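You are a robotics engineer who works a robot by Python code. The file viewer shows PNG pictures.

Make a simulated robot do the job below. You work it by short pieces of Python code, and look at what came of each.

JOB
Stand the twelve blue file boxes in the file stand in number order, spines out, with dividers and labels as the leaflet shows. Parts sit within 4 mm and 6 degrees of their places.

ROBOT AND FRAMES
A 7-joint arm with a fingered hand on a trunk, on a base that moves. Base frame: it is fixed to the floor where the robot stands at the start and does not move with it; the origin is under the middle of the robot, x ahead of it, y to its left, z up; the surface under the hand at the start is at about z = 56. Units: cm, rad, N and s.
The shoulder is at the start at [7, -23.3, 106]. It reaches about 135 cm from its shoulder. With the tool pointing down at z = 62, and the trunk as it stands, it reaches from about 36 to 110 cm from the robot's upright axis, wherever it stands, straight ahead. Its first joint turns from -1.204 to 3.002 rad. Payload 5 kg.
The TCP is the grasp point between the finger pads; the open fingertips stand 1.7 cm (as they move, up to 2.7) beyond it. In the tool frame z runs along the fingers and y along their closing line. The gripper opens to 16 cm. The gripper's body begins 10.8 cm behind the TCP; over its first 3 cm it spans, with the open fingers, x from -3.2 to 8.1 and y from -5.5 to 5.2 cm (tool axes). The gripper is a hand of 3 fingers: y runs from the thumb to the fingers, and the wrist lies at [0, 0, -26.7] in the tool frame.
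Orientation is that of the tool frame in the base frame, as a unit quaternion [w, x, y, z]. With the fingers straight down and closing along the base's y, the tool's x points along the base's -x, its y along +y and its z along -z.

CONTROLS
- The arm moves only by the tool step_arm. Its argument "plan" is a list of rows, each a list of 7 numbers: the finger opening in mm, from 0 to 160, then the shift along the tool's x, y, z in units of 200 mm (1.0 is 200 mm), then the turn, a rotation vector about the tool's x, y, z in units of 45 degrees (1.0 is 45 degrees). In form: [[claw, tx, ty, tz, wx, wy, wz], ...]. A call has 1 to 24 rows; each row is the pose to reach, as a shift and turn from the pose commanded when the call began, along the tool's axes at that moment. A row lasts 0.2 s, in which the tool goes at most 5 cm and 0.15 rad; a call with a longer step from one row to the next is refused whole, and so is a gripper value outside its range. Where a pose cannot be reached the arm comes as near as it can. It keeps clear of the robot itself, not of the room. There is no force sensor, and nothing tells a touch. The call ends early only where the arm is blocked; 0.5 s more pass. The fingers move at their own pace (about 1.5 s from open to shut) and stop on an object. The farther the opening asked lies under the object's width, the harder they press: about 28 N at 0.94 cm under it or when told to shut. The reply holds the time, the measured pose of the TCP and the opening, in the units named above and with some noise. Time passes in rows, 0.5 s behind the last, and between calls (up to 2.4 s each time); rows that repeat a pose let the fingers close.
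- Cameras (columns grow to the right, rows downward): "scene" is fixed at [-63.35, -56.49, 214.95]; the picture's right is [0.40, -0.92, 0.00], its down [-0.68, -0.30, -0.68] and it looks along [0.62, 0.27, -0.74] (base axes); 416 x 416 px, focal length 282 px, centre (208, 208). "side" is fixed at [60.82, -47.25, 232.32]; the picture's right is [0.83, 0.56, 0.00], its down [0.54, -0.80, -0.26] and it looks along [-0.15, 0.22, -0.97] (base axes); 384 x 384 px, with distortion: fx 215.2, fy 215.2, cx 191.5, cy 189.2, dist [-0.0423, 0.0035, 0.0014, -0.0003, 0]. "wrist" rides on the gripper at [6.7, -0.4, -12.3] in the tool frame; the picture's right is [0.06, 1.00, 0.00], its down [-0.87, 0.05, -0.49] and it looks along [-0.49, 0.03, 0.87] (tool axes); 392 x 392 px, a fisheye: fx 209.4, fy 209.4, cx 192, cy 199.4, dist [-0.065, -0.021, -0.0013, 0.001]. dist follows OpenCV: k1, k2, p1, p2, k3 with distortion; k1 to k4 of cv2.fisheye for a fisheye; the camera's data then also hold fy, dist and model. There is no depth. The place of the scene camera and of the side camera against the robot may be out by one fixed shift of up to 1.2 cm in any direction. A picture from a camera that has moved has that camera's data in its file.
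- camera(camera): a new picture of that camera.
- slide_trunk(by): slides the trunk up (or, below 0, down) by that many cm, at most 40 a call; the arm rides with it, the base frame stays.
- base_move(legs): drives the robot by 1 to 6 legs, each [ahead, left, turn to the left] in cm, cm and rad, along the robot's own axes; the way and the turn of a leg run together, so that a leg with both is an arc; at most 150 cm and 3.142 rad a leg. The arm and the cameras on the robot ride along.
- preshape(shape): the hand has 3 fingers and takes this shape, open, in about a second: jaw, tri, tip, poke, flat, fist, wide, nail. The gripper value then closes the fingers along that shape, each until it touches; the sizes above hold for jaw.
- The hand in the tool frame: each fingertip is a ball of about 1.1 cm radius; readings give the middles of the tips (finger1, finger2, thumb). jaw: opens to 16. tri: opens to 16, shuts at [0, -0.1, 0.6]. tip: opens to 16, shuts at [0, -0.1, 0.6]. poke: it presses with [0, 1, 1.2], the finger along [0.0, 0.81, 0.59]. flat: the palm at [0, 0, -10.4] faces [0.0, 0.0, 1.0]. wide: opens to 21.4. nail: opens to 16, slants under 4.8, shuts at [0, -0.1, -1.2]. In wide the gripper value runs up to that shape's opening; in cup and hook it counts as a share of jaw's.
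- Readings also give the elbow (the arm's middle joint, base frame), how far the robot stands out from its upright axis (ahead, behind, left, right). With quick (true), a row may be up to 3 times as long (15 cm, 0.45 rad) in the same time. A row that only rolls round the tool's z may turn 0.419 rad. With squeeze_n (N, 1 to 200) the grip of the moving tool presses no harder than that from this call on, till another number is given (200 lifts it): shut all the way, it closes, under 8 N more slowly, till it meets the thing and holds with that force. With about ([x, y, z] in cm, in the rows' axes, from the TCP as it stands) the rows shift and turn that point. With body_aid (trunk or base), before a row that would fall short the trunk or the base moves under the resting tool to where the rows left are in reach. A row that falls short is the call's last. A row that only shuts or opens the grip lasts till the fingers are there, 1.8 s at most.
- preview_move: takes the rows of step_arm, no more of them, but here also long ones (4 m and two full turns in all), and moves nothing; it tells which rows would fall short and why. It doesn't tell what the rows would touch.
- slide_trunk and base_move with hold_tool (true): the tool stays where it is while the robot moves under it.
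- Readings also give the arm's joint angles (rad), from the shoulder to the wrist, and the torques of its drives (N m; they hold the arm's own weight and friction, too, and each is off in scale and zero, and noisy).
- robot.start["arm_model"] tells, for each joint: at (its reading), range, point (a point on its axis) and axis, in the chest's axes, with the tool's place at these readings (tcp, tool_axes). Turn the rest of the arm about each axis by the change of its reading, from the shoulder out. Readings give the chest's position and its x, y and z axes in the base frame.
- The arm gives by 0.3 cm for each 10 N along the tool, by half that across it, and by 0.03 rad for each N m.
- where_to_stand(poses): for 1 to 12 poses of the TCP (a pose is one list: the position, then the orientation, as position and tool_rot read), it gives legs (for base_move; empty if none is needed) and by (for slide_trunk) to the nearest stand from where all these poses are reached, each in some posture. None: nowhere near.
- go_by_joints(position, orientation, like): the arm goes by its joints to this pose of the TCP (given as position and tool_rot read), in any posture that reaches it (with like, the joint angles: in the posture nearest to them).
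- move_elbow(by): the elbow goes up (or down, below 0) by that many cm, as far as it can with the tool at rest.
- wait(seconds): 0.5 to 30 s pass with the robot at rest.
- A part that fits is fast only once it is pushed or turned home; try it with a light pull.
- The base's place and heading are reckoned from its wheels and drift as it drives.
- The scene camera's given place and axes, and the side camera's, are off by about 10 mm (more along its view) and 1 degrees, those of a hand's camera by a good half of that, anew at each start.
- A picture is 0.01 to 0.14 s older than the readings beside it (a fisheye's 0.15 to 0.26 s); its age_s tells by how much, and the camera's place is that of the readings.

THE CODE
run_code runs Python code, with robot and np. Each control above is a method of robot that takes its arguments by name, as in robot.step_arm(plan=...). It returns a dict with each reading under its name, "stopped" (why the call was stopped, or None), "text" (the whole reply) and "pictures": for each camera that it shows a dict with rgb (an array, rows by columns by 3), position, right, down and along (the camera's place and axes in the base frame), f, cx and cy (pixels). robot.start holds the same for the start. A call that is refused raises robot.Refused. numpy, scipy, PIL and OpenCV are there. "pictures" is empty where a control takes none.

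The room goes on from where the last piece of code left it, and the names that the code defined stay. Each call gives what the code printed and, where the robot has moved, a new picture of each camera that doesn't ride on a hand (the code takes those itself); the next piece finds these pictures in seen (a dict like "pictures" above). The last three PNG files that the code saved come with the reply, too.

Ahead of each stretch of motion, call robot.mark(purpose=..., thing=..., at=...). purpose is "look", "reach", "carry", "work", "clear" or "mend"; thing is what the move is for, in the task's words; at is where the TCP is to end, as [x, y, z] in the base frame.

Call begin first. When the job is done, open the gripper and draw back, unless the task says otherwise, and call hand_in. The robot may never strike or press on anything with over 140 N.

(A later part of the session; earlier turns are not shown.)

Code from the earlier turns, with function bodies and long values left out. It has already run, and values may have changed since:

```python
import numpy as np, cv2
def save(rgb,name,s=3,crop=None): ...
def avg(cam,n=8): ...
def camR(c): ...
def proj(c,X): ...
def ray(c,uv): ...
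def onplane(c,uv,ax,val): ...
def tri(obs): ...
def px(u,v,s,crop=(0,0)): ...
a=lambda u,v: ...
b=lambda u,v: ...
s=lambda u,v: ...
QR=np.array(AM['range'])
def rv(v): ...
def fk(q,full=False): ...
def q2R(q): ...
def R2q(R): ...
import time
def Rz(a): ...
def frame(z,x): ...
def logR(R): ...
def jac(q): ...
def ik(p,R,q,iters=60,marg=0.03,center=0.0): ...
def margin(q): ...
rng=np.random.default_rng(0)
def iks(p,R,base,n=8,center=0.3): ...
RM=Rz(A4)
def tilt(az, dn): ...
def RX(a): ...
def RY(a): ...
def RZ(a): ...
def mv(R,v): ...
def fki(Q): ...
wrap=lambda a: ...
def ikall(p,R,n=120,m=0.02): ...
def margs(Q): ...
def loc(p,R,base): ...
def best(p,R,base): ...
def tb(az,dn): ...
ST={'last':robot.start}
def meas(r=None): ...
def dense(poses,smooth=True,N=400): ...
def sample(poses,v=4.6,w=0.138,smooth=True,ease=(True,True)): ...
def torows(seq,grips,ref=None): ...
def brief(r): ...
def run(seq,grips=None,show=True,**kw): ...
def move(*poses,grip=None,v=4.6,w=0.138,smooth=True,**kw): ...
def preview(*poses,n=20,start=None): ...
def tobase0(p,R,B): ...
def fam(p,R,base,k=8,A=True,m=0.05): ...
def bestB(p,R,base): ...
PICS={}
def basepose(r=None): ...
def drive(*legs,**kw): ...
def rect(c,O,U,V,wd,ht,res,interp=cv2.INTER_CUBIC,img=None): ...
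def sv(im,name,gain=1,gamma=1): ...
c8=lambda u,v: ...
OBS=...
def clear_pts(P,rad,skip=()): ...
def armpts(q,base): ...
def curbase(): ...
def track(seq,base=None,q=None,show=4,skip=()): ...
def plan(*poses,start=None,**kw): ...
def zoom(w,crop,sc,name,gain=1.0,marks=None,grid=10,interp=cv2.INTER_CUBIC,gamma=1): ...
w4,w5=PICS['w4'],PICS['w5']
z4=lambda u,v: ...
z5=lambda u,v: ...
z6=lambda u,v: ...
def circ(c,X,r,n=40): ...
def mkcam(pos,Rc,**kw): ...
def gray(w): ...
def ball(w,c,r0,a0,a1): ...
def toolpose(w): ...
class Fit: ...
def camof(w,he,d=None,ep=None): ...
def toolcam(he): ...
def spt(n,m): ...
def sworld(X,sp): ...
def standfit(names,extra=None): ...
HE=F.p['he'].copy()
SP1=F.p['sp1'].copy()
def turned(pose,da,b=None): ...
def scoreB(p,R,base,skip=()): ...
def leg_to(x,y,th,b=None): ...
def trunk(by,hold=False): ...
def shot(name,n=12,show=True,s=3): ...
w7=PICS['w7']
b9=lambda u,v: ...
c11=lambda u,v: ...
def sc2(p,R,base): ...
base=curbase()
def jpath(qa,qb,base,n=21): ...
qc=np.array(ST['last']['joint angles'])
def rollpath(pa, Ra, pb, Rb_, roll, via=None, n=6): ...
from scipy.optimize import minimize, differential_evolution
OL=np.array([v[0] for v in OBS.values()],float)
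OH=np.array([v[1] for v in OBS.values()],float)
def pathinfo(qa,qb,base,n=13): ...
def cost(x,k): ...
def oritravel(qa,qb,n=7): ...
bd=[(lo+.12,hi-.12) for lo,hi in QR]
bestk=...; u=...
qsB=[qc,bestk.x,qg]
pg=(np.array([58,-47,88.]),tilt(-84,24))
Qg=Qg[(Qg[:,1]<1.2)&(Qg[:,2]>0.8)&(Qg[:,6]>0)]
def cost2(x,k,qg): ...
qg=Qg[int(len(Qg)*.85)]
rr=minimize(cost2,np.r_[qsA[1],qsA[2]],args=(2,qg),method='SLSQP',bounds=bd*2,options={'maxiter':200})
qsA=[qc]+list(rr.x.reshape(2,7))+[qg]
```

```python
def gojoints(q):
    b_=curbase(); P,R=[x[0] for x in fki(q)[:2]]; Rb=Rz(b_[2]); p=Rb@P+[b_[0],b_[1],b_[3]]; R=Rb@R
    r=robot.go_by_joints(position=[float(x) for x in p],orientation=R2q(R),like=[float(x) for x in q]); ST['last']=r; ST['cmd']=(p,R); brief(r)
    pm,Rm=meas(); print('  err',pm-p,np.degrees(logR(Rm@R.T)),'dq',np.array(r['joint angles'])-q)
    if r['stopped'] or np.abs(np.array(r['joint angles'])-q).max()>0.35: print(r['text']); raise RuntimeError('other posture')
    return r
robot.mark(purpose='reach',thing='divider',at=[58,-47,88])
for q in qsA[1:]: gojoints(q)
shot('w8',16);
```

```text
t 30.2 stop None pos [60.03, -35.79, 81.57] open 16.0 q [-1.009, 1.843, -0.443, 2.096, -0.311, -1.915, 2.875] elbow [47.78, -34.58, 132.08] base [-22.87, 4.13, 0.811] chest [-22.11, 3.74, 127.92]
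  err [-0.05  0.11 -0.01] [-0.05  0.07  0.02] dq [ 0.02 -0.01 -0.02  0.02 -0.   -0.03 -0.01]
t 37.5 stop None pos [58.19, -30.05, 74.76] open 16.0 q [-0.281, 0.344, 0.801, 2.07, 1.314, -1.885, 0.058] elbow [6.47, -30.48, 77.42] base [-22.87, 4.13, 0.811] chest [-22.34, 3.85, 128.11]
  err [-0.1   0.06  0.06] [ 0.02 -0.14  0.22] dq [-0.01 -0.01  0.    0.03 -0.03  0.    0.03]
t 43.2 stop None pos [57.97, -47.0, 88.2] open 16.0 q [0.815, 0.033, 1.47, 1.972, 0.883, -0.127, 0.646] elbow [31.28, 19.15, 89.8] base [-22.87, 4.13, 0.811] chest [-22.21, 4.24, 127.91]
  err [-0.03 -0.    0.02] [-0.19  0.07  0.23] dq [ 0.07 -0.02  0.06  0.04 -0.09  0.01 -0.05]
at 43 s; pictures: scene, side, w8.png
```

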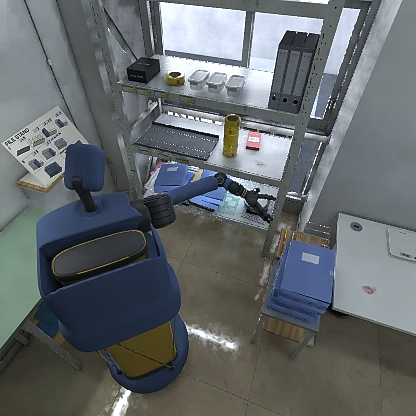

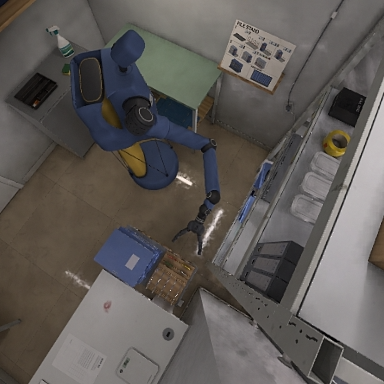

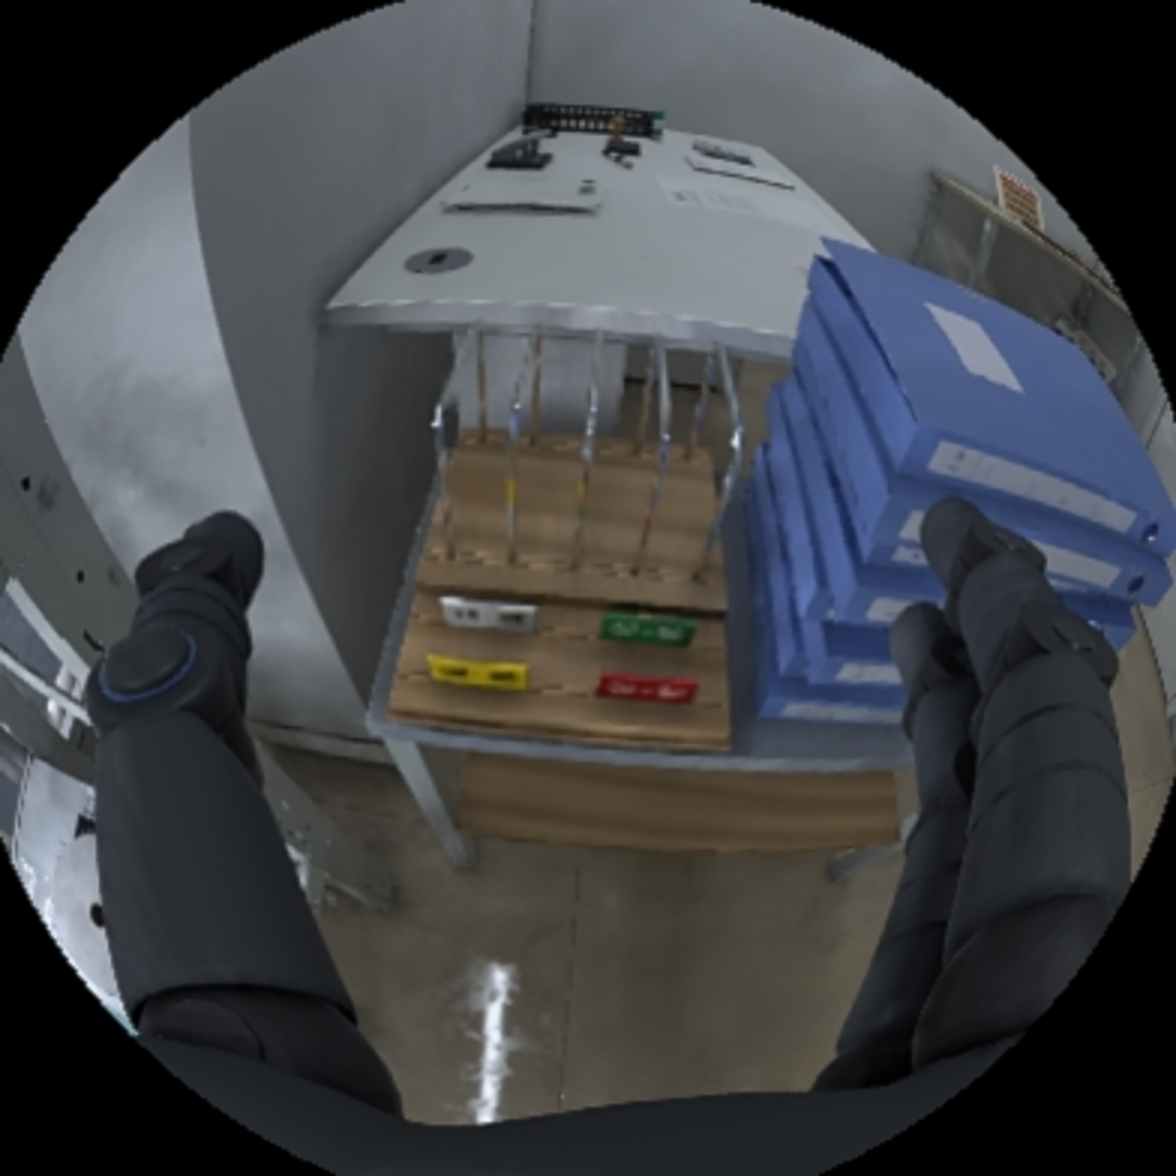

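```python
w8=PICS['w8']
zoom(w8,(120,100,255,255),8,'a.png',1.7)
zoom(w8,(100,25,300,125),7,'b.png',1.5)
zoom(w7,(130,190,310,280),7,'c.png',1.5)
```

```text
at 43 s; pictures: a.png, b.png, c.png
```

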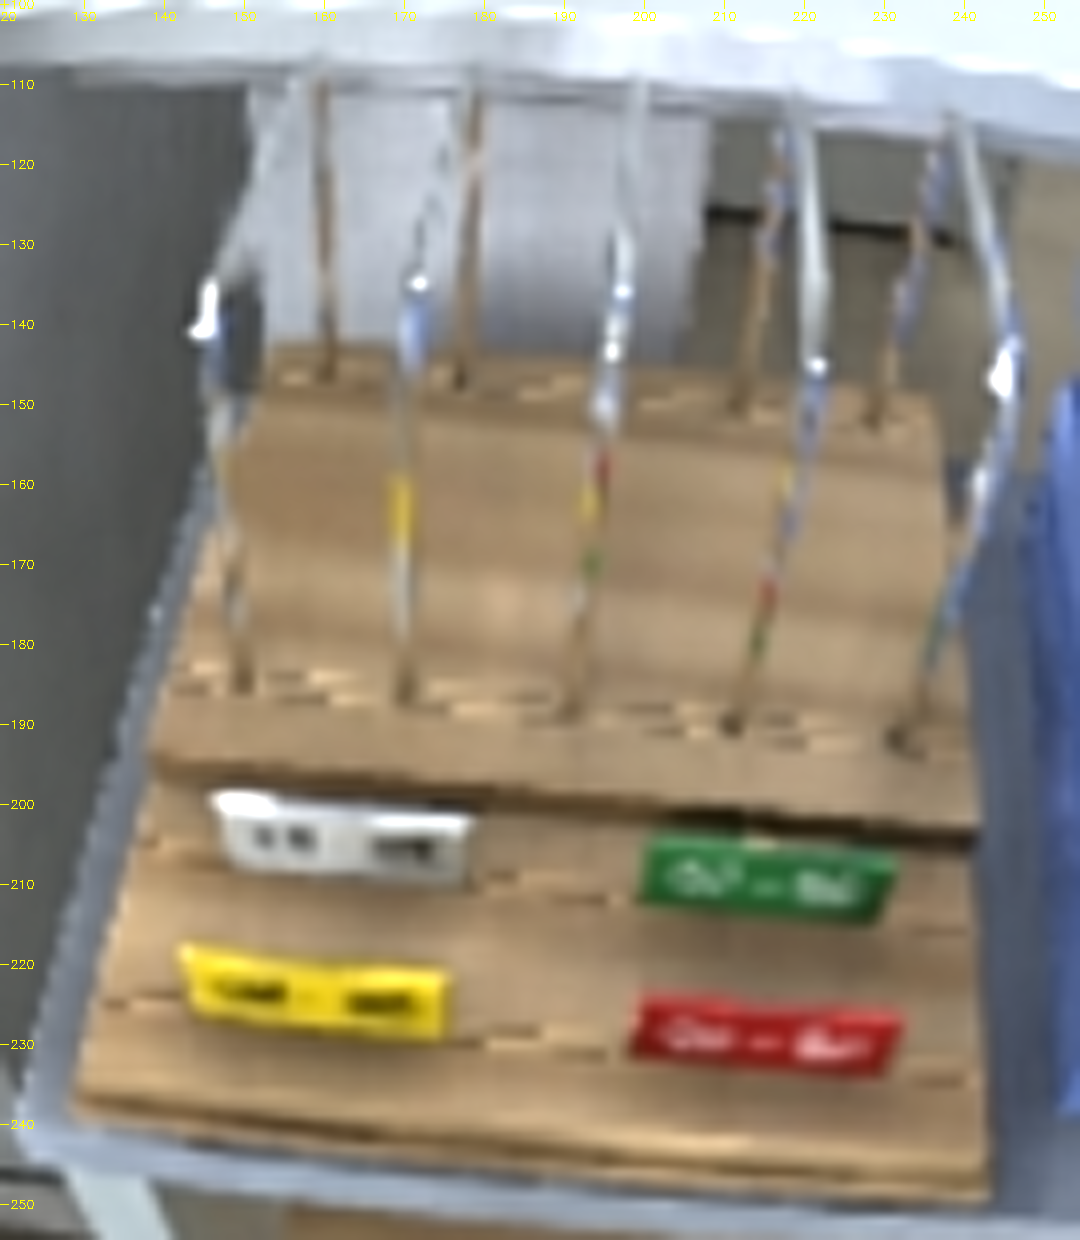

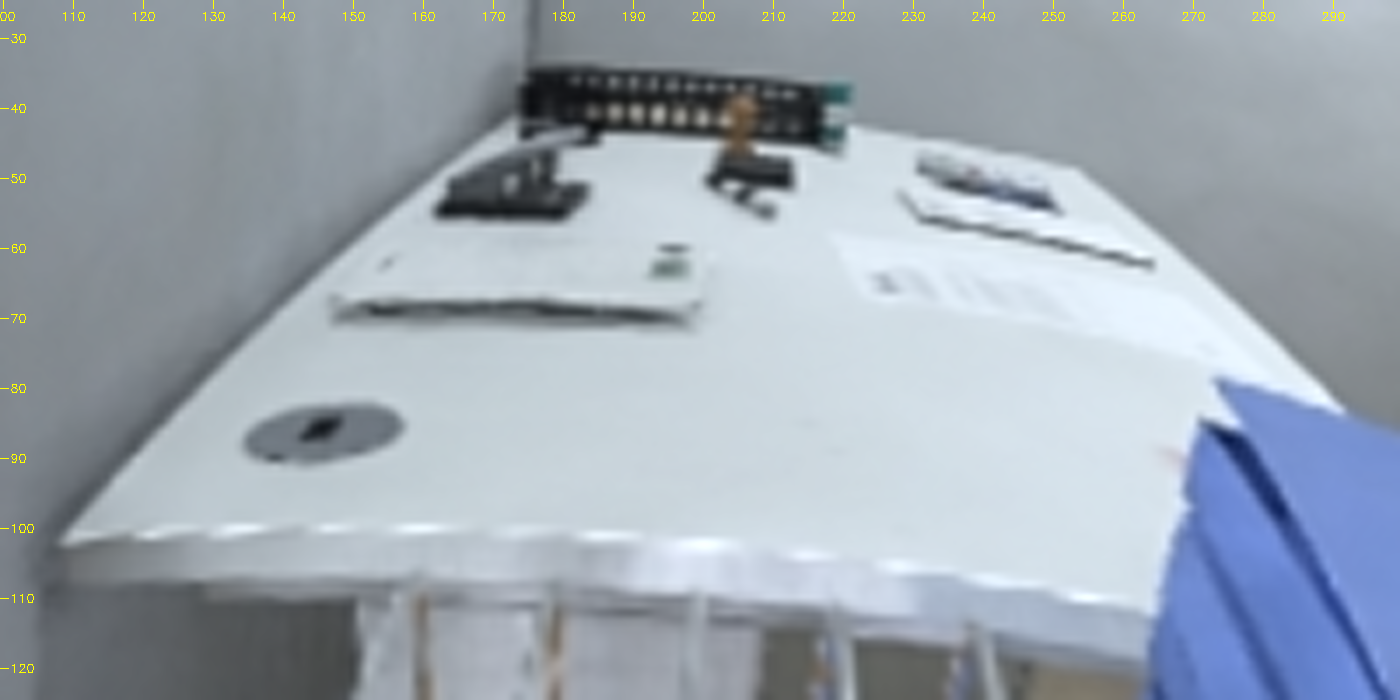

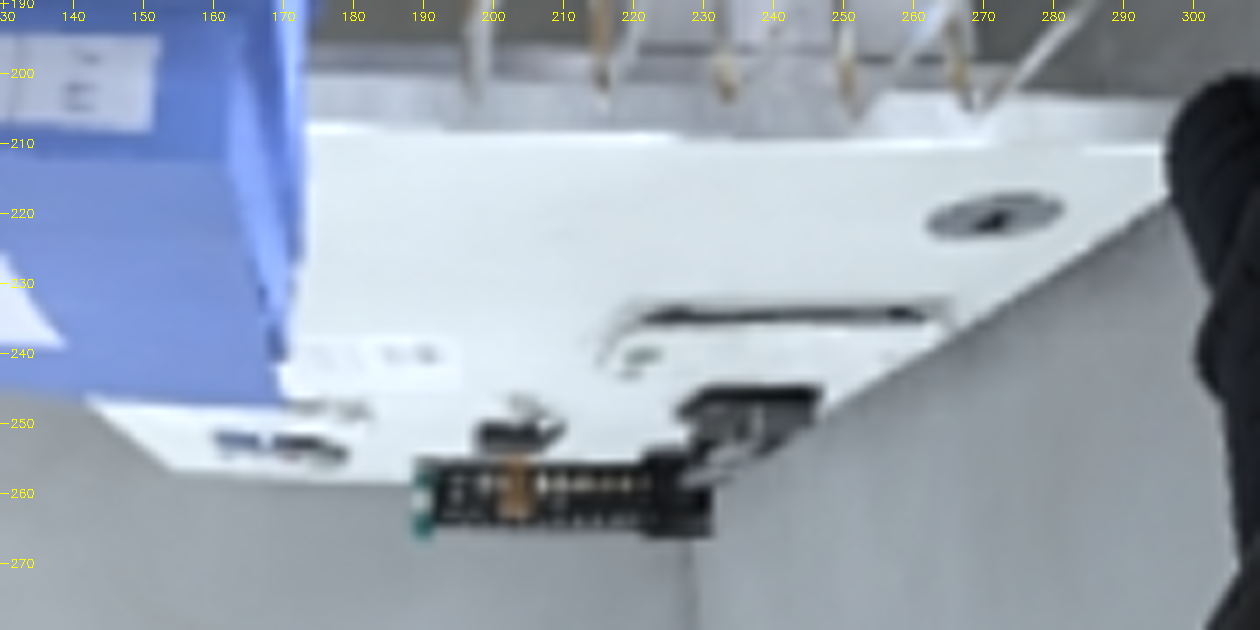

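```python
a8=lambda u,v:px(u,v,8,(120,100)); b7=lambda u,v:px(u,v,7,(100,25)); c7_=lambda u,v:px(u,v,7,(130,190))
TIE={'grom':{'w8':b7(323,432),'w7':c7_(995,215)},'dfar':{'w8':b7(1082,168),'w7':c7_(172,468)},'teal1':{'w8':b7(838,93),'w7':c7_(423,525)},'teal2':{'w8':b7(833,133),'w7':c7_(424,472)},
 'disp':{'w8':b7(671,268),'w7':c7_(643,355)},'boxfar':{'w8':b7(1213,378),'w7':c7_(281,406)},
 'redA':{'w8':a8(885,1079),'w7':b9(247,188)},'redB':{'w8':a8(629,1056),'w7':b9(552,216)},'grA':{'w8':a8(881,927),'w7':b9(233,340)},'grB':{'w8':a8(636,907),'w7':b9(517,360)},
 'yeA':{'w8':a8(447,1041),'w7':b9(750,248)},'yeB':{'w8':a8(190,1012),'w7':b9(1007,310)}}
HH={'w7':{('F',0):b9(202,524),('F',1):b9(385,538),('F',2):b9(567,555),('F',3):b9(739,574),('F',4):b9(896,598),('B',0):b9(172,828),('B',1):b9(320,838),('B',2):b9(470,843),('B',4):b9(746,863)},
    'w8':{('F',0):a8(898,741),('F',1):a8(733,725),('F',2):a8(569,711),('F',3):a8(405,694),('F',4):a8(243,684),('B',0):a8(876,422),('B',1):a8(737,408),('B',3):a8(460,380),('B',4):a8(328,374)}}
WP={'w7':{4:[b9(925,715),b9(935,760),b9(962,890),b9(975,980),b9(978,1042),b9(940,1092),b9(880,1146),b9(840,1186),b9(803,1212),b9(783,1180),b9(765,1020),b9(754,930)],
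          3:[b9(752,630),b9(768,730),b9(797,880),b9(804,1000),b9(742,1108),b9(640,1190)],2:[b9(578,670),b9(594,720),b9(606,890),b9(613,998),b9(484,1192),b9(476,960)],1:[b9(390,630),b9(402,900),b9(411,995),b9(324,1170),b9(320,1000)]},
    'w8':{4:[a8(234,590),a8(218,430),a8(207,320),a8(212,288),a8(243,235),a8(272,145),a8(295,90),a8(322,100),a8(324,220)],3:[a8(402,510),a8(404,600),a8(413,335),a8(419,283),a8(476,130),a8(468,270)],
          2:[a8(590,560),a8(602,465),a8(613,340),a8(623,288),a8(640,95)],1:[a8(760,640),a8(770,590),a8(818,365),a8(815,270),a8(806,170),a8(775,200),a8(755,330)],0:[a8(940,635),a8(982,480),a8(1004,375),a8(995,280),a8(972,170),a8(938,170),a8(905,310)]}}
def hoopline(H,r=1.0,Wd=15.0,below=0.0,n=6):
    # hoop frame: x from the near leg to the far leg, z up, origin at the near hole
    t=np.linspace(0,np.pi/2,n)
    P=[[0,0,z] for z in np.linspace(-below,H-r,10)[:-1]]+[[r-r*np.cos(a_),0,H-r+r*np.sin(a_)] for a_ in t]+[[x,0,H] for x in np.linspace(r,Wd-r,10)[1:-1]]+[[Wd-r+r*np.sin(a_),0,H-r+r*np.cos(a_)] for a_ in t]+[[Wd,0,z] for z in np.linspace(H-r,-below,10)[1:]]
    return np.array(P,float)
def dpoly(pts,L):
    pts=np.atleast_2d(pts); A=L[:-1]; B=L[1:]-A; t=np.clip(((pts[:,None]-A)*B).sum(-1)/((B*B).sum(-1)+1e-12),0,1); D=pts[:,None]-A-t[...,None]*B; d=np.linalg.norm(D,axis=-1); k=d.argmin(1); i=np.arange(len(pts))
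    return d[i,k]*np.sign(B[k,0]*D[i,k,1]-B[k,1]*D[i,k,0]+1e-15)
def hworld(X,hp,i,pitch=5.0): return (np.atleast_2d(X)+[0,pitch*i,0])@RZ(hp[3]).T+hp[:3]
def holder_extra(F):
    F.add('hg',[14.3,1.0,5.0],[1,.5,.1])
    for n in sorted(set(HH)|set(WP)|{n for t in TIE.values() for n in t}):
        w=PICS[n]; e='hp%d'%w['epoch']; F.add(e,[50.4,-71.3,60,np.radians(-87.4)],3); F.add('d'+n,np.zeros(6),[.08]*3+[.002]*3)
        def f(P,n=n,w=w,e=e):
            c=camof(w,P['he'],P['d'+n]); out=[]; g=P['hg']
            if n in HH:
                X=np.vstack([hworld([0 if k[0]=='F' else P['m'][4],0,0],P[e],k[1],g[2]) for k in HH[n]]); out+=list(((proj(c,X)-list(HH[n].values()))/.5).ravel())
            for i,pts in WP.get(n,{}).items(): out+=list(dpoly(pts,proj(c,hworld(hoopline(g[0],g[1],P['m'][4]),P[e],i,g[2])))/.6)
            for k,t in TIE.items():
                if n in t: out+=list((proj(c,P['T'+k])[0]-t[n])/.5)
            return np.array(out)
        F.fs.append(f)
    for k,t in TIE.items(): F.add('T'+k,tri([(camof(PICS[n],HE),uv) for n,uv in t.items()])[0])
F=standfit(['w4','w5'],holder_extra)
np.set_printoptions(precision=3)
for k in F.p: print(k,F.p[k],F.sd[k])
for f in F.fs: print(np.round(f(F.p),1).tolist())
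```

```text
he [-0.455 -0.577  0.6   -0.008 -0.006 -0.002] [0.053 0.068 0.068 0.002 0.002 0.002]
m [-15.879 -29.847 -41.812 -53.756  15.048  -6.376   7.102  -7.778   1.453   1.754  19.927   2.336] [0.108 0.155 0.21  0.272 0.097 0.05  0.048 0.08  0.067 0.098 0.17  0.092]
sp1 [86.91  61.674 92.198  0.06 ] [0.181 0.167 0.143 0.003]
dw4 [-0.07  -0.044  0.077  0.001 -0.    -0.001] [0.078 0.082 0.076 0.002 0.002 0.002]
dw5 [ 0.07   0.044 -0.077  0.002  0.001 -0.   ] [0.078 0.082 0.076 0.002 0.002 0.002]
hg [13.811  1.275  5.004] [0.147 0.373 0.038]
hp2 [ 49.909 -71.374  59.879  -1.509] [0.086 0.283 0.284 0.003]
dw7 [ 0.009  0.115 -0.016 -0.     0.001 -0.   ] [0.076 0.092 0.075 0.002 0.002 0.002]
dw8 [-0.009 -0.114  0.016 -0.001  0.003  0.001] [0.076 0.092 0.076 0.002 0.002 0.002]
Tgrom [ 79.296 -99.547  73.049] [0.65  1.512 0.578]
Tdfar [  26.94  -225.708   74.1  ] [ 1.514 10.6    1.316]
Tteal1 [  57.861 -196.539   81.667] [0.466 7.73  0.79 ]
Tteal2 [  57.941 -200.134   75.484] [0.488 8.314 1.117]
Tdisp [  66.574 -126.666   75.133] [0.447 2.541 0.629]
Tboxfar [ 44.171 -87.455  85.414] [0.177 0.752 0.206]
TredA [ 49.774 -60.648  58.37 ] [0.111 0.344 0.513]
TredB [ 56.924 -60.32   58.219] [0.132 0.332 0.505]
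TgrA [ 50.103 -65.484  58.619] [0.115 0.417 0.527]
TgrB [ 57.25  -65.12   58.377] [0.137 0.403 0.52 ]
TyeA [ 61.865 -59.909  58.342] [0.174 0.327 0.505]
TyeB [ 68.917 -59.335  58.724] [0.258 0.335 0.525]
[[0.0, 0.5], [-0.2, 1.1], [-0.8, -0.2]]
[[-1.2, 0.6], [-0.3, -0.3], [-0.1, -0.3], [0.1, -0.6], [1.0, 0.3], [1.9, 0.6], [0.7, 0.1], [0.3, 0.1], [0.2, 0.3], [-1.0, 0.3], [-0.5, -0.5], [0.2, 0.0], [-1.4, -0.5], [-0.1, -0.1], [-0.3, -0.5], [-0.8, 0.6], [0.5, -0.2]]
[[0.2, -0.5], [0.5, -0.0], [0.3, -0.2], [0.6, -0.2], [1.3, 0.7], [-0.4, -0.4], [-0.3, -0.7], [0.2, 0.2], [-0.2, -0.2], [0.3, 0.2], [0.1, 0.5], [-0.2, -0.7], [0.0, 0.4], [-0.3, 0.1], [0.0, 0.0], [0.1, -1.2], [-1.0, 0.6], [-0.1, 0.1], [-0.1, 0.7], [-1.1, -0.6], [0.1, 1.0]]
[-1.2, 0.2, -0.2, -0.2, -0.4, -0.2, -0.6, 0.1, -0.2, 0.0, -1.0, -0.7, -0.4, -1.2, -0.9, -0.3, -0.6, 0.2, 0.1, 0.2, 0.5, 1.4, -0.0, -0.7, 0.3, 0.5, 1.9, -0.2, -0.1, 0.2, -0.7, 0.0, -0.4, 1.1, 0.5, -0.1, 0.8, -0.9, 0.7, 0.5, -0.5, 0.4, 0.2, 1.0, -0.6, -0.2, -0.5, -0.1, 0.2, -0.2, 0.4, -0.0, 0.1, -0.3, 0.7, -0.1, 0.1, 0.0, -0.1, 0.2, -0.3, -0.2, 0.3, 0.2, -0.4, 0.1, -0.2, -0.1, 0.1, 0.2, -0.2]
[0.7, 0.4, 1.6, 0.3, 1.3, -0.2, 0.8, 0.2, 0.8, -0.9, -0.2, 0.0, 0.8, -0.5, 1.3, -0.1, 0.4, -1.0, -0.1, 0.4, -0.5, -1.0, 0.9, -0.7, -0.8, -0.2, 0.0, -0.7, -0.6, 1.3, 0.5, -0.5, 0.1, 0.1, 0.6, 0.3, 1.4, 1.3, 0.3, 0.0, 0.7, 1.0, 0.7, 0.1, -0.3, 0.5, -1.3, -1.1, 0.9, 1.2, -0.5, -0.5, -0.1, 0.2, -0.3, 0.5, -0.0, 0.1, -0.4, 0.8, -0.1, 0.2, 0.1, -0.1, 0.2, -0.3, -0.2, 0.3, 0.3, -0.4, 0.1, -0.1, -0.1, 0.1, 0.1, -0.2]
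at 43 s; pictures: none, as the robot has not moved
```

```python
np.set_printoptions(precision=2)
HE=F.p['he'].copy(); M0=F.p['m'].copy(); HP=F.p['hp2'].copy(); HG=F.p['hg'].copy()
def hoopgrasp(i,off,tl=20,h=9.6,back=0.0):
    R=tilt(np.degrees(HP[3])+off,tl); p=hworld([0,0,h],HP,i)[0]
    return p+R@[0,0,0.5-back],R
hov=hoopgrasp(4,20,back=6.5); g=hoopgrasp(4,20); print(hov[0],g[0])
track(plan(hov,g),show=3); print(preview(hov,g)['text'])
qg_=track(plan(hov,g),show=0)
Rp=tilt(3.4+20,20)
wp=[(g[0]+[0,0,5],g[1]),([66,-52,84],tilt(-58,20)),([66,-20,100],tilt(-30,20)),([68,20,108],tilt(0,20)),(sworld([-12,-6,15],SP1),Rp),(sworld([0,0,10],SP1),Rp)]
track(plan(*wp,start=g),q=qg_,show=4); print(preview(hov,g,*wp,n=24)['text'])
```

```text
[ 67.62 -64.97  71.53] [ 70.06 -70.57  69.31]
0 [ 59. -48.  86.] [ 0.78  0.04  1.49  1.92  0.84 -0.15  0.69] m 0.45 E [30. 18. 89.] (20.3, 'sh1')
3 [ 63. -56.  77.] [ 0.59  0.11  1.59  1.74  0.58 -0.3   0.9 ] m 0.51 E [27.  9. 82.] (14.9, 'stack')
6 [ 68. -67.  71.] [ 0.48  0.27  1.68  1.45  0.42 -0.26  1.04] m 0.67 E [29. -2. 81.] (13.2, 'stack')
8 [ 70. -71.  69.] [ 0.45  0.34  1.7   1.33  0.4  -0.23  1.07] m 0.75 E [30. -6. 82.] (12.8, 'trolley')
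worst (12.8, 'trolley', 8) margin 0.45
every row is in reach
fingertips at the last pose, as now bent (base frame): [[62.2, -75.2, 70.5], [61.8, -74.2, 67.7], [78.7, -67.3, 69.1]]
worst (12.8, 'trolley', 8) margin 0.45
0 [ 70. -71.  72.] [ 0.47  0.35  1.69  1.37  0.41 -0.26  1.04] m 0.75 E [31. -6. 82.] (13.2, 'stack')
4 [ 67. -58.  82.] [ 0.54  0.16  1.58  1.77  0.48 -0.46  0.89] m 0.56 E [27.  5. 81.] (14.3, 'stack')
8 [ 66. -42.  89.] [ 0.62 -0.04  1.44  2.06  0.53 -0.6   0.71] m 0.36 E [22. 17. 83.] (19.0, 'sh1')
12 [ 66. -27.  98.] [ 0.71 -0.2   1.28  2.27  0.6  -0.77  0.46] m 0.20 E [18. 26. 87.] (13.2, 'green')
16 [ 66. -10. 103.] [ 0.73 -0.35  1.02  2.37  0.79 -0.81  0.23] m 0.05 E [12. 32. 89.] (4.9, 'green')
20 [ 67.   8. 107.] [ 0.62 -0.33  0.59  2.33  1.12 -0.8   0.13] m 0.08 E [10. 29. 86.] (5.9, 'green')
24 [ 69.  26. 108.] [ 0.57 -0.29  0.32  2.18  1.18 -0.83  0.26] m 0.12 E [10. 27. 84.] (7.6, 'green')
28 [ 71.  43. 108.] [ 0.59 -0.24  0.19  1.94  0.99 -0.91  0.54] m 0.16 E [12. 27. 85.] (9.0, 'green')
32 [ 79.  58. 106.] [ 0.72 -0.21  0.21  1.56  0.68 -0.82  0.87] m 0.20 E [18. 29. 89.] (9.9, 'postL')
35 [ 87.  62. 102.] [ 0.79 -0.11  0.21  1.31  0.52 -0.73  1.1 ] m 0.29 E [24. 28. 92.] (5.6, 'postL')
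worst (4.7, 'green', 17) margin 0.05
every row is in reach
fingertips at the last pose, as now bent (base frame): [[91.7, 53.9, 103.4], [90.8, 53.5, 100.5], [84.0, 70.3, 102.0]]
at 43 s; pictures: scene, side
```

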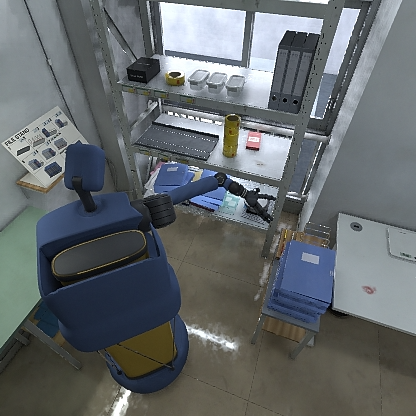

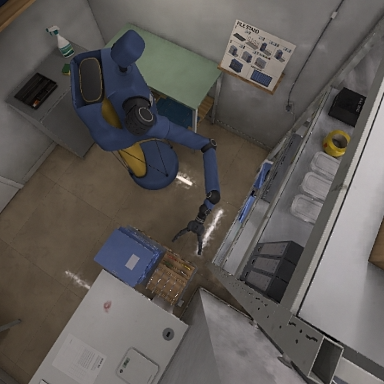

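```python
import io,contextlib
def quiet(f,*a_,**k):
    b_=io.StringIO()
    with contextlib.redirect_stdout(b_): r=f(*a_,**k)
    return r,b_.getvalue().strip().split('\n')[-1]
for bs in [(-23,4,.81,128),(-23,4,.6,128),(-23,4,.4,128),(-23,4,.2,128),(-30,0,.4,128),(-30,0,.6,128)]:
    q_=best(*g,bs)[1]; Q=ikall(*loc(*g,bs)); q_=Q[np.abs(Q-qg_).sum(1).argmin()]
    for nm,mid in [('A',[([66,-52,84],tilt(-58,20)),([64,-20,100],tilt(-30,20)),([66,20,108],tilt(0,20))]),('B',[([66,-52,82],tilt(-55,20)),([63,-20,92],tilt(-15,20)),([63,20,106],tilt(15,20))])]:
        wp=[(g[0]+[0,0,5],g[1])]+mid+[(sworld([-12,-6,15],SP1),Rp),(sworld([0,0,10],SP1),Rp)]
        r_,t=quiet(track,plan(*wp,start=g),base=bs,q=q_,show=0,skip=('postL',)); print(bs,nm,t,r_)
```

```text
(-23, 4, 0.81, 128) A worst (5.1, 'green', 16) margin 0.05 [ 0.83 -0.2   0.36  1.3   0.51 -0.67  0.94]
(-23, 4, 0.81, 128) B worst (8.0, 'green', 21) margin 0.06 [ 0.83 -0.2   0.36  1.3   0.51 -0.67  0.94]
(-23, 4, 0.6, 128) A worst (12.1, 'sh1', 35) margin 0.05 [ 0.87 -0.31  0.17  1.13  0.5  -0.61  1.04]
(-23, 4, 0.6, 128) B worst (12.1, 'sh1', 35) margin 0.07 [ 0.87 -0.31  0.17  1.13  0.5  -0.61  1.04]
(-23, 4, 0.4, 128) A worst (12.1, 'sh1', 35) margin 0.06 [ 0.92 -0.29 -0.28  0.93  0.44 -0.66  1.49]
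(-23, 4, 0.4, 128) B worst (12.1, 'sh1', 35) margin 0.07 [ 0.92 -0.29 -0.28  0.93  0.44 -0.66  1.49]
(-23, 4, 0.2, 128) A worst (12.1, 'sh1', 35) margin 0.04 [ 1.06 -0.36 -0.67  0.7   0.28 -0.66  1.96]
(-23, 4, 0.2, 128) B worst (12.1, 'sh1', 35) margin 0.04 [ 1.06 -0.36 -0.67  0.7   0.28 -0.66  1.96]
(-30, 0, 0.4, 128) A worst (12.1, 'sh1', 35) margin 0.06 [ 1.2  -0.31 -0.25  0.39  0.33 -0.43  1.69]
(-30, 0, 0.4, 128) B worst (12.1, 'sh1', 35) margin 0.08 [ 1.2  -0.3  -0.3   0.4   0.31 -0.45  1.74]
(-30, 0, 0.6, 128) A worst (12.1, 'sh1', 35) margin 0.06 [ 1.03 -0.15 -0.05  0.77  0.4  -0.56  1.44]
(-30, 0, 0.6, 128) B worst (10.9, 'green', 31) margin 0.01 [ 1.03 -0.15 -0.05  0.77  0.4  -0.56  1.44]
at 43 s; pictures: none, as the robot has not moved
```

```python
robot.mark(purpose='reach',thing='divider',at=[float(x) for x in hov[0]])
drive([0,0,-0.21],hold_tool=True)
hov=hoopgrasp(4,20,back=7)
move(hov,grip=26)
print(ST['last']['fingertips'])
shot('w9',16);
```

```text
t 45.7 stop None pos [58.12, -46.89, 88.08] open 16.0 q [0.874, -0.166, 1.328, 1.932, 0.869, -0.028, 0.653] elbow [29.1, 18.26, 92.55] base [-22.59, 4.45, 0.598] chest [-22.23, 4.22, 127.91]
  meas-cmd [ 0.12  0.11 -0.1 ] [0.39 0.15 0.01]
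t 48.5 stop None pos [67.68, -64.89, 71.83] open 2.71 q [0.597, 0.089, 1.471, 1.529, 0.457, -0.225, 0.965] elbow [27.2, -0.22, 82.28] base [-22.59, 4.45, 0.598] chest [-22.2, 3.99, 127.86]
  err [ 0.25 -0.35  0.13] [ 0.13  0.18 -0.14]
[[1.48, 2.13, 0.59], [-1.54, 2.08, 0.6], [-0.01, -2.4, 0.43]]
at 49 s; pictures: scene, side, w9.png
```

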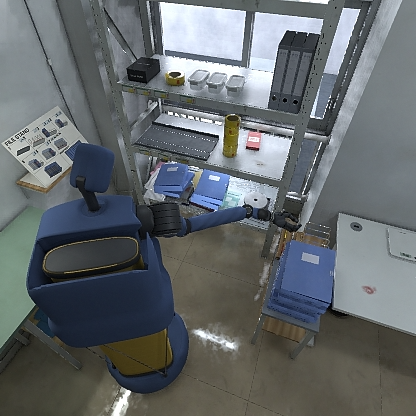

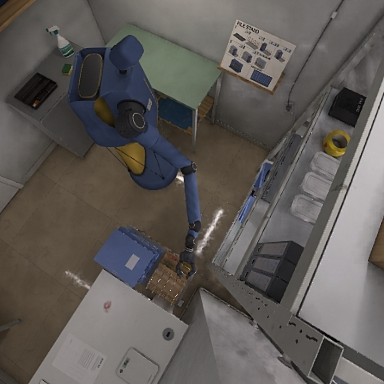

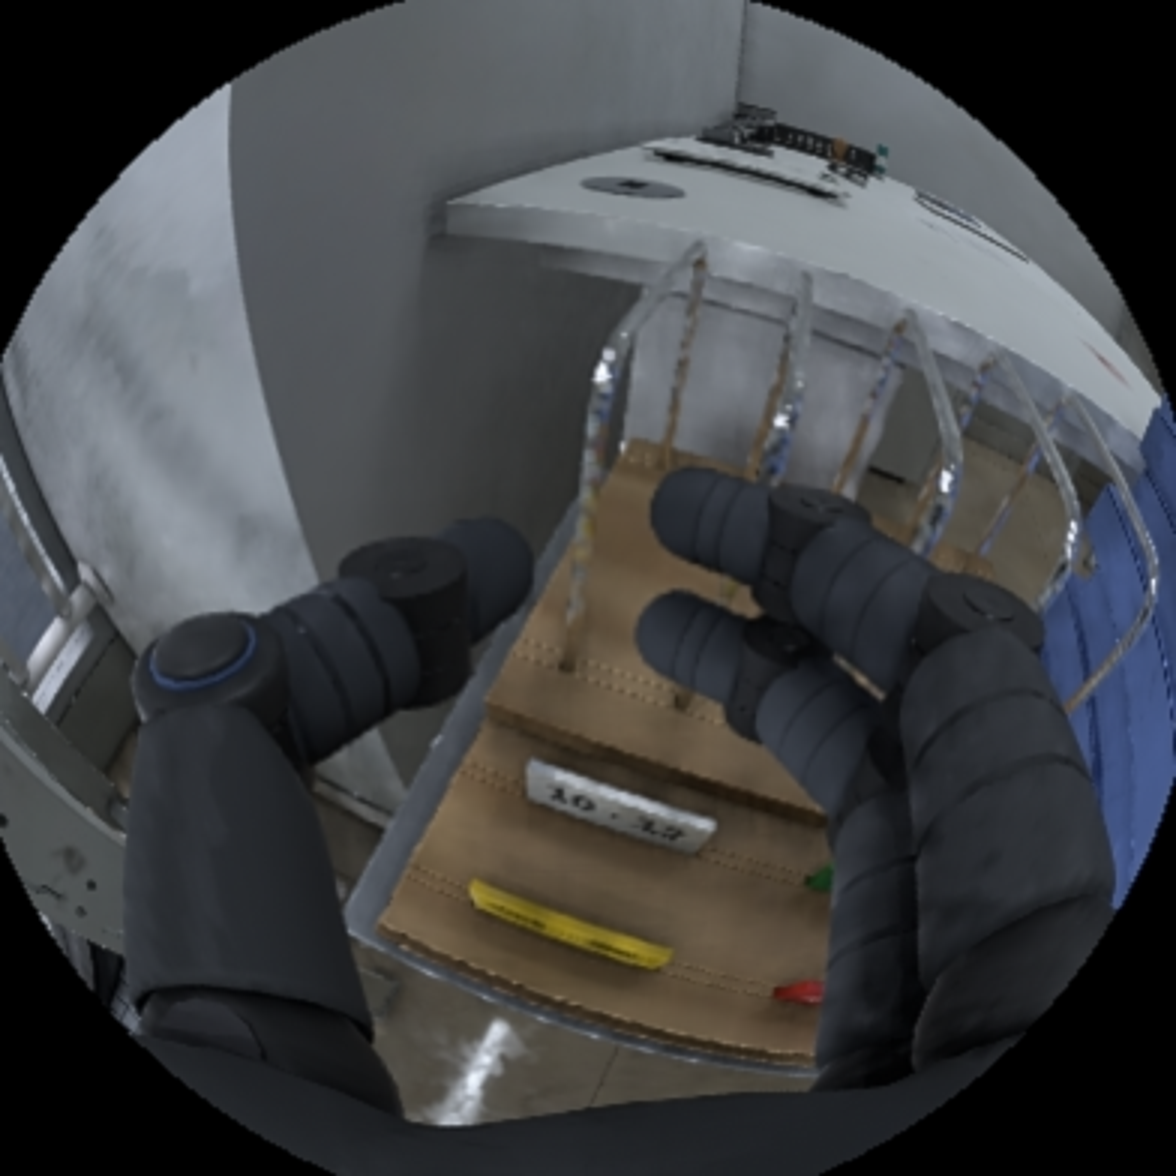

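```python
w9=PICS['w9']; tc=toolcam(HE)
print('f1 tip',onplane(tc,[s(698,511)],0,1.5),'DIP top',onplane(tc,[s(820,502)],0,2.6),'PIP top',onplane(tc,[s(987,598)],0,2.7))
print('f2 tip',onplane(tc,[s(680,632)],0,-1.5),'DIP top',onplane(tc,[s(778,636)],0,-0.4))
print('th tip',onplane(tc,[s(485,563)],0,0),'IP top',onplane(tc,[s(404,567)],0,1.3),'MCP top',onplane(tc,[s(201,650)],0,1.5))
print('open: f1 DIP',onplane(tc,[s(1010,540)],0,2.6),'PIP',onplane(tc,[s(1072,632)],0,2.7),'thumb IP',onplane(tc,[s(182,555)],0,1.3),'MCP',onplane(tc,[s(150,660)],0,1.5))
c9=camof(w9,HE)
mk=[(proj(c9,hworld(hoopline(HG[0],HG[1]),HP,i)),(255,0,0),1) for i in range(5)]+[(proj(tc,ST['last']['fingertips']),(0,255,0))]
zoom(w9,(140,70,392,260),5,'a.png',1.6,mk)
zoom(w9,(140,70,300,260),7,'b.png',1.7)
```

```text
f1 tip [[1.5  2.04 0.68]] DIP top [[ 2.6   4.01 -1.1 ]] PIP top [[ 2.7   5.71 -4.8 ]]
f2 tip [[-1.5   2.05  0.55]] DIP top [[-0.4   3.75 -1.19]]
th tip [[ 0.   -2.5   0.62]] IP top [[ 1.3  -3.58 -2.24]] MCP top [[ 1.5  -6.   -5.42]]
open: f1 DIP [[ 2.6   8.84 -1.73]] PIP [[ 2.7   7.3  -5.74]] thumb IP [[ 1.3  -8.55 -2.08]] MCP [[ 1.5  -6.81 -5.81]]
at 49 s; pictures: a.png, b.png
```

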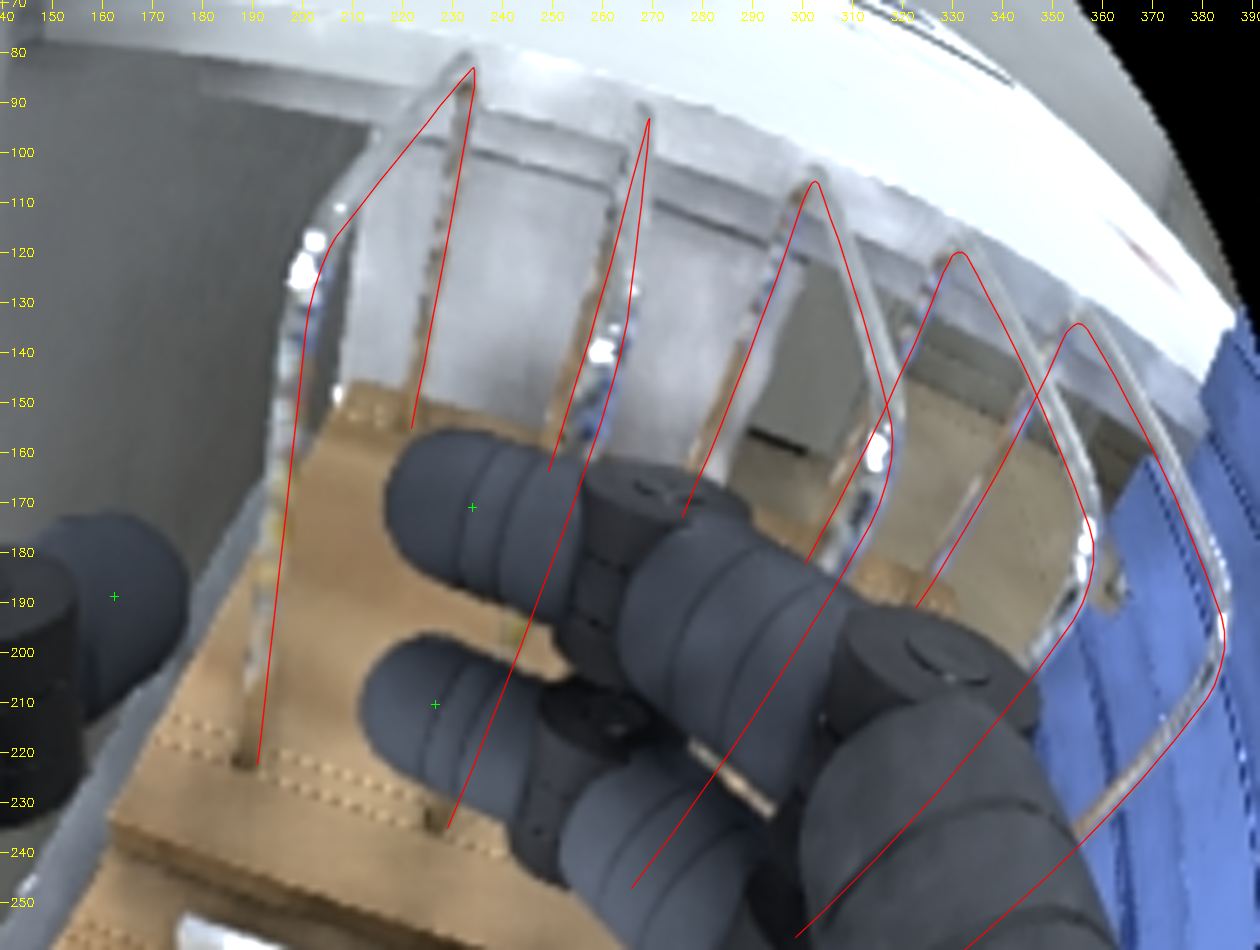

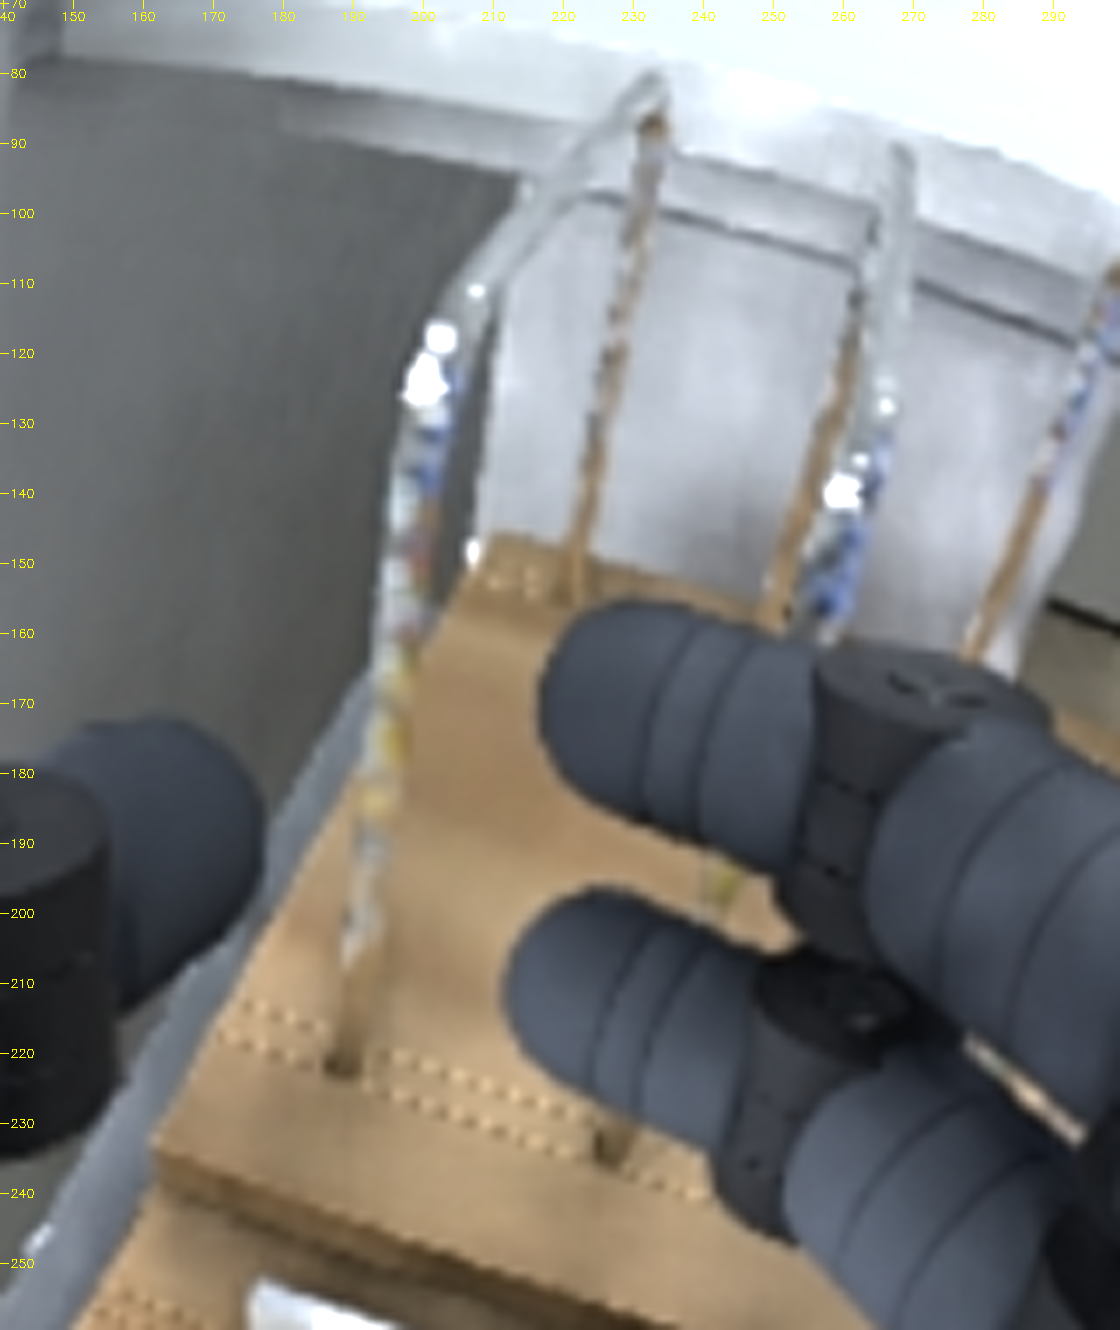

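```python
a5=lambda u,v:px(u,v,5,(140,70)); b7b=lambda u,v:px(u,v,7,(140,70))
HH['w9']={('F',4):b7b(342,1064),('F',3):b7b(610,1150),('B',4):b7b(572,596)}
WP['w9']={4:[b7b(360,945),b7b(378,800),b7b(395,690),b7b(408,560),b7b(420,460),b7b(432,380),b7b(448,325),b7b(480,283),b7b(530,222),b7b(590,148),b7b(648,85),b7b(652,127),b7b(636,225),b7b(612,350),b7b(592,470),b7b(580,550)],
 3:[b7b(828,590),b7b(853,500),b7b(878,400),b7b(890,280),b7b(893,200),b7b(779,570),b7b(810,460),b7b(720,885)],
 2:[a5(846,555),a5(880,470),a5(890,420),a5(865,310),a5(840,235),a5(788,215),a5(735,350),a5(700,440)],
 1:[a5(1052,640),a5(1083,570),a5(1086,510),a5(1040,385),a5(990,290),a5(940,275),a5(908,330)],
 0:[a5(1095,812),a5(1165,728),a5(1215,640),a5(1215,585),a5(1165,450),a5(1115,360),a5(1035,380),a5(960,510)]}
F=standfit(['w4','w5'],holder_extra)
np.set_printoptions(precision=3)
for k in F.p:
    if k[0]!='T': print(k,F.p[k],F.sd[k])
print(np.round(F.fs[-1](F.p),1).tolist())
HE=F.p['he'].copy(); M0=F.p['m'].copy(); SP1=F.p['sp1'].copy(); HP=F.p['hp3'].copy(); HG=F.p['hg'].copy()
np.set_printoptions(precision=2)
def tostand(X,sp): return (np.atleast_2d(X)-sp[:3])@RZ(sp[3])
c4=camof(w4,HE,F.p['dw4']); c5=camof(w5,HE,F.p['dw5'])
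zoom(w4,(200,90,340,300),6,'a.png',1.8)
zoom(PICS['w2'],(0,60,120,200),8,'b.png',2)
print(tostand(tri([(c4,s(835,376)),(c5,s(1163,430))])[0],SP1))
```

```text
he [-0.459 -0.61   0.601 -0.009 -0.006 -0.004] [0.053 0.065 0.068 0.002 0.001 0.002]
m [-15.87  -29.836 -41.8   -53.745  15.046  -6.376   7.1    -7.778   1.454   1.755  19.929   2.339] [0.108 0.156 0.211 0.273 0.096 0.05  0.049 0.08  0.067 0.098 0.17  0.092]
sp1 [86.861 61.672 92.208  0.062] [0.179 0.168 0.142 0.003]
dw4 [-0.089 -0.051  0.072  0.001 -0.    -0.001] [0.081 0.083 0.075 0.002 0.002 0.002]
dw5 [ 0.089  0.051 -0.072  0.002  0.001 -0.   ] [0.081 0.083 0.075 0.002 0.002 0.002]
hg [14.034  1.906  4.987] [0.125 0.186 0.035]
hp2 [ 49.944 -71.345  59.881  -1.507] [0.085 0.269 0.27  0.003]
dw7 [ 0.003  0.111 -0.013 -0.     0.001 -0.001] [0.075 0.091 0.075 0.002 0.002 0.002]
dw8 [-0.002 -0.111  0.013 -0.     0.003  0.002] [0.075 0.091 0.075 0.002 0.002 0.002]
hp3 [ 50.112 -71.461  60.053  -1.502] [0.135 0.166 0.194 0.003]
dw9 [ 0.     0.    -0.    -0.     0.002 -0.   ] [0.08  0.08  0.08  0.002 0.002 0.002]
[2.6, -0.4, 2.2, 0.6, -1.8, -1.5, -0.9, -0.3, 0.9, 0.6, 0.7, -0.7, -1.4, 0.6, 0.6, 0.2, 0.8, -0.3, -0.4, -0.1, -0.7, -1.5, 0.2, -0.1, 0.6, 0.1, -0.9, 0.9, 1.3, -0.7, 1.2, 0.1, 0.8, 0.4, 0.6, -0.0, 1.6, 1.3, 1.1, -0.0, -0.6, 0.6, 0.2, -2.5, 0.3, -1.2, -2.2, -1.0, -0.4, 1.8, 1.3, -0.5, 1.3]
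[[-10.1    3.26  -1.43]]
at 49 s; pictures: a.png, b.png
```

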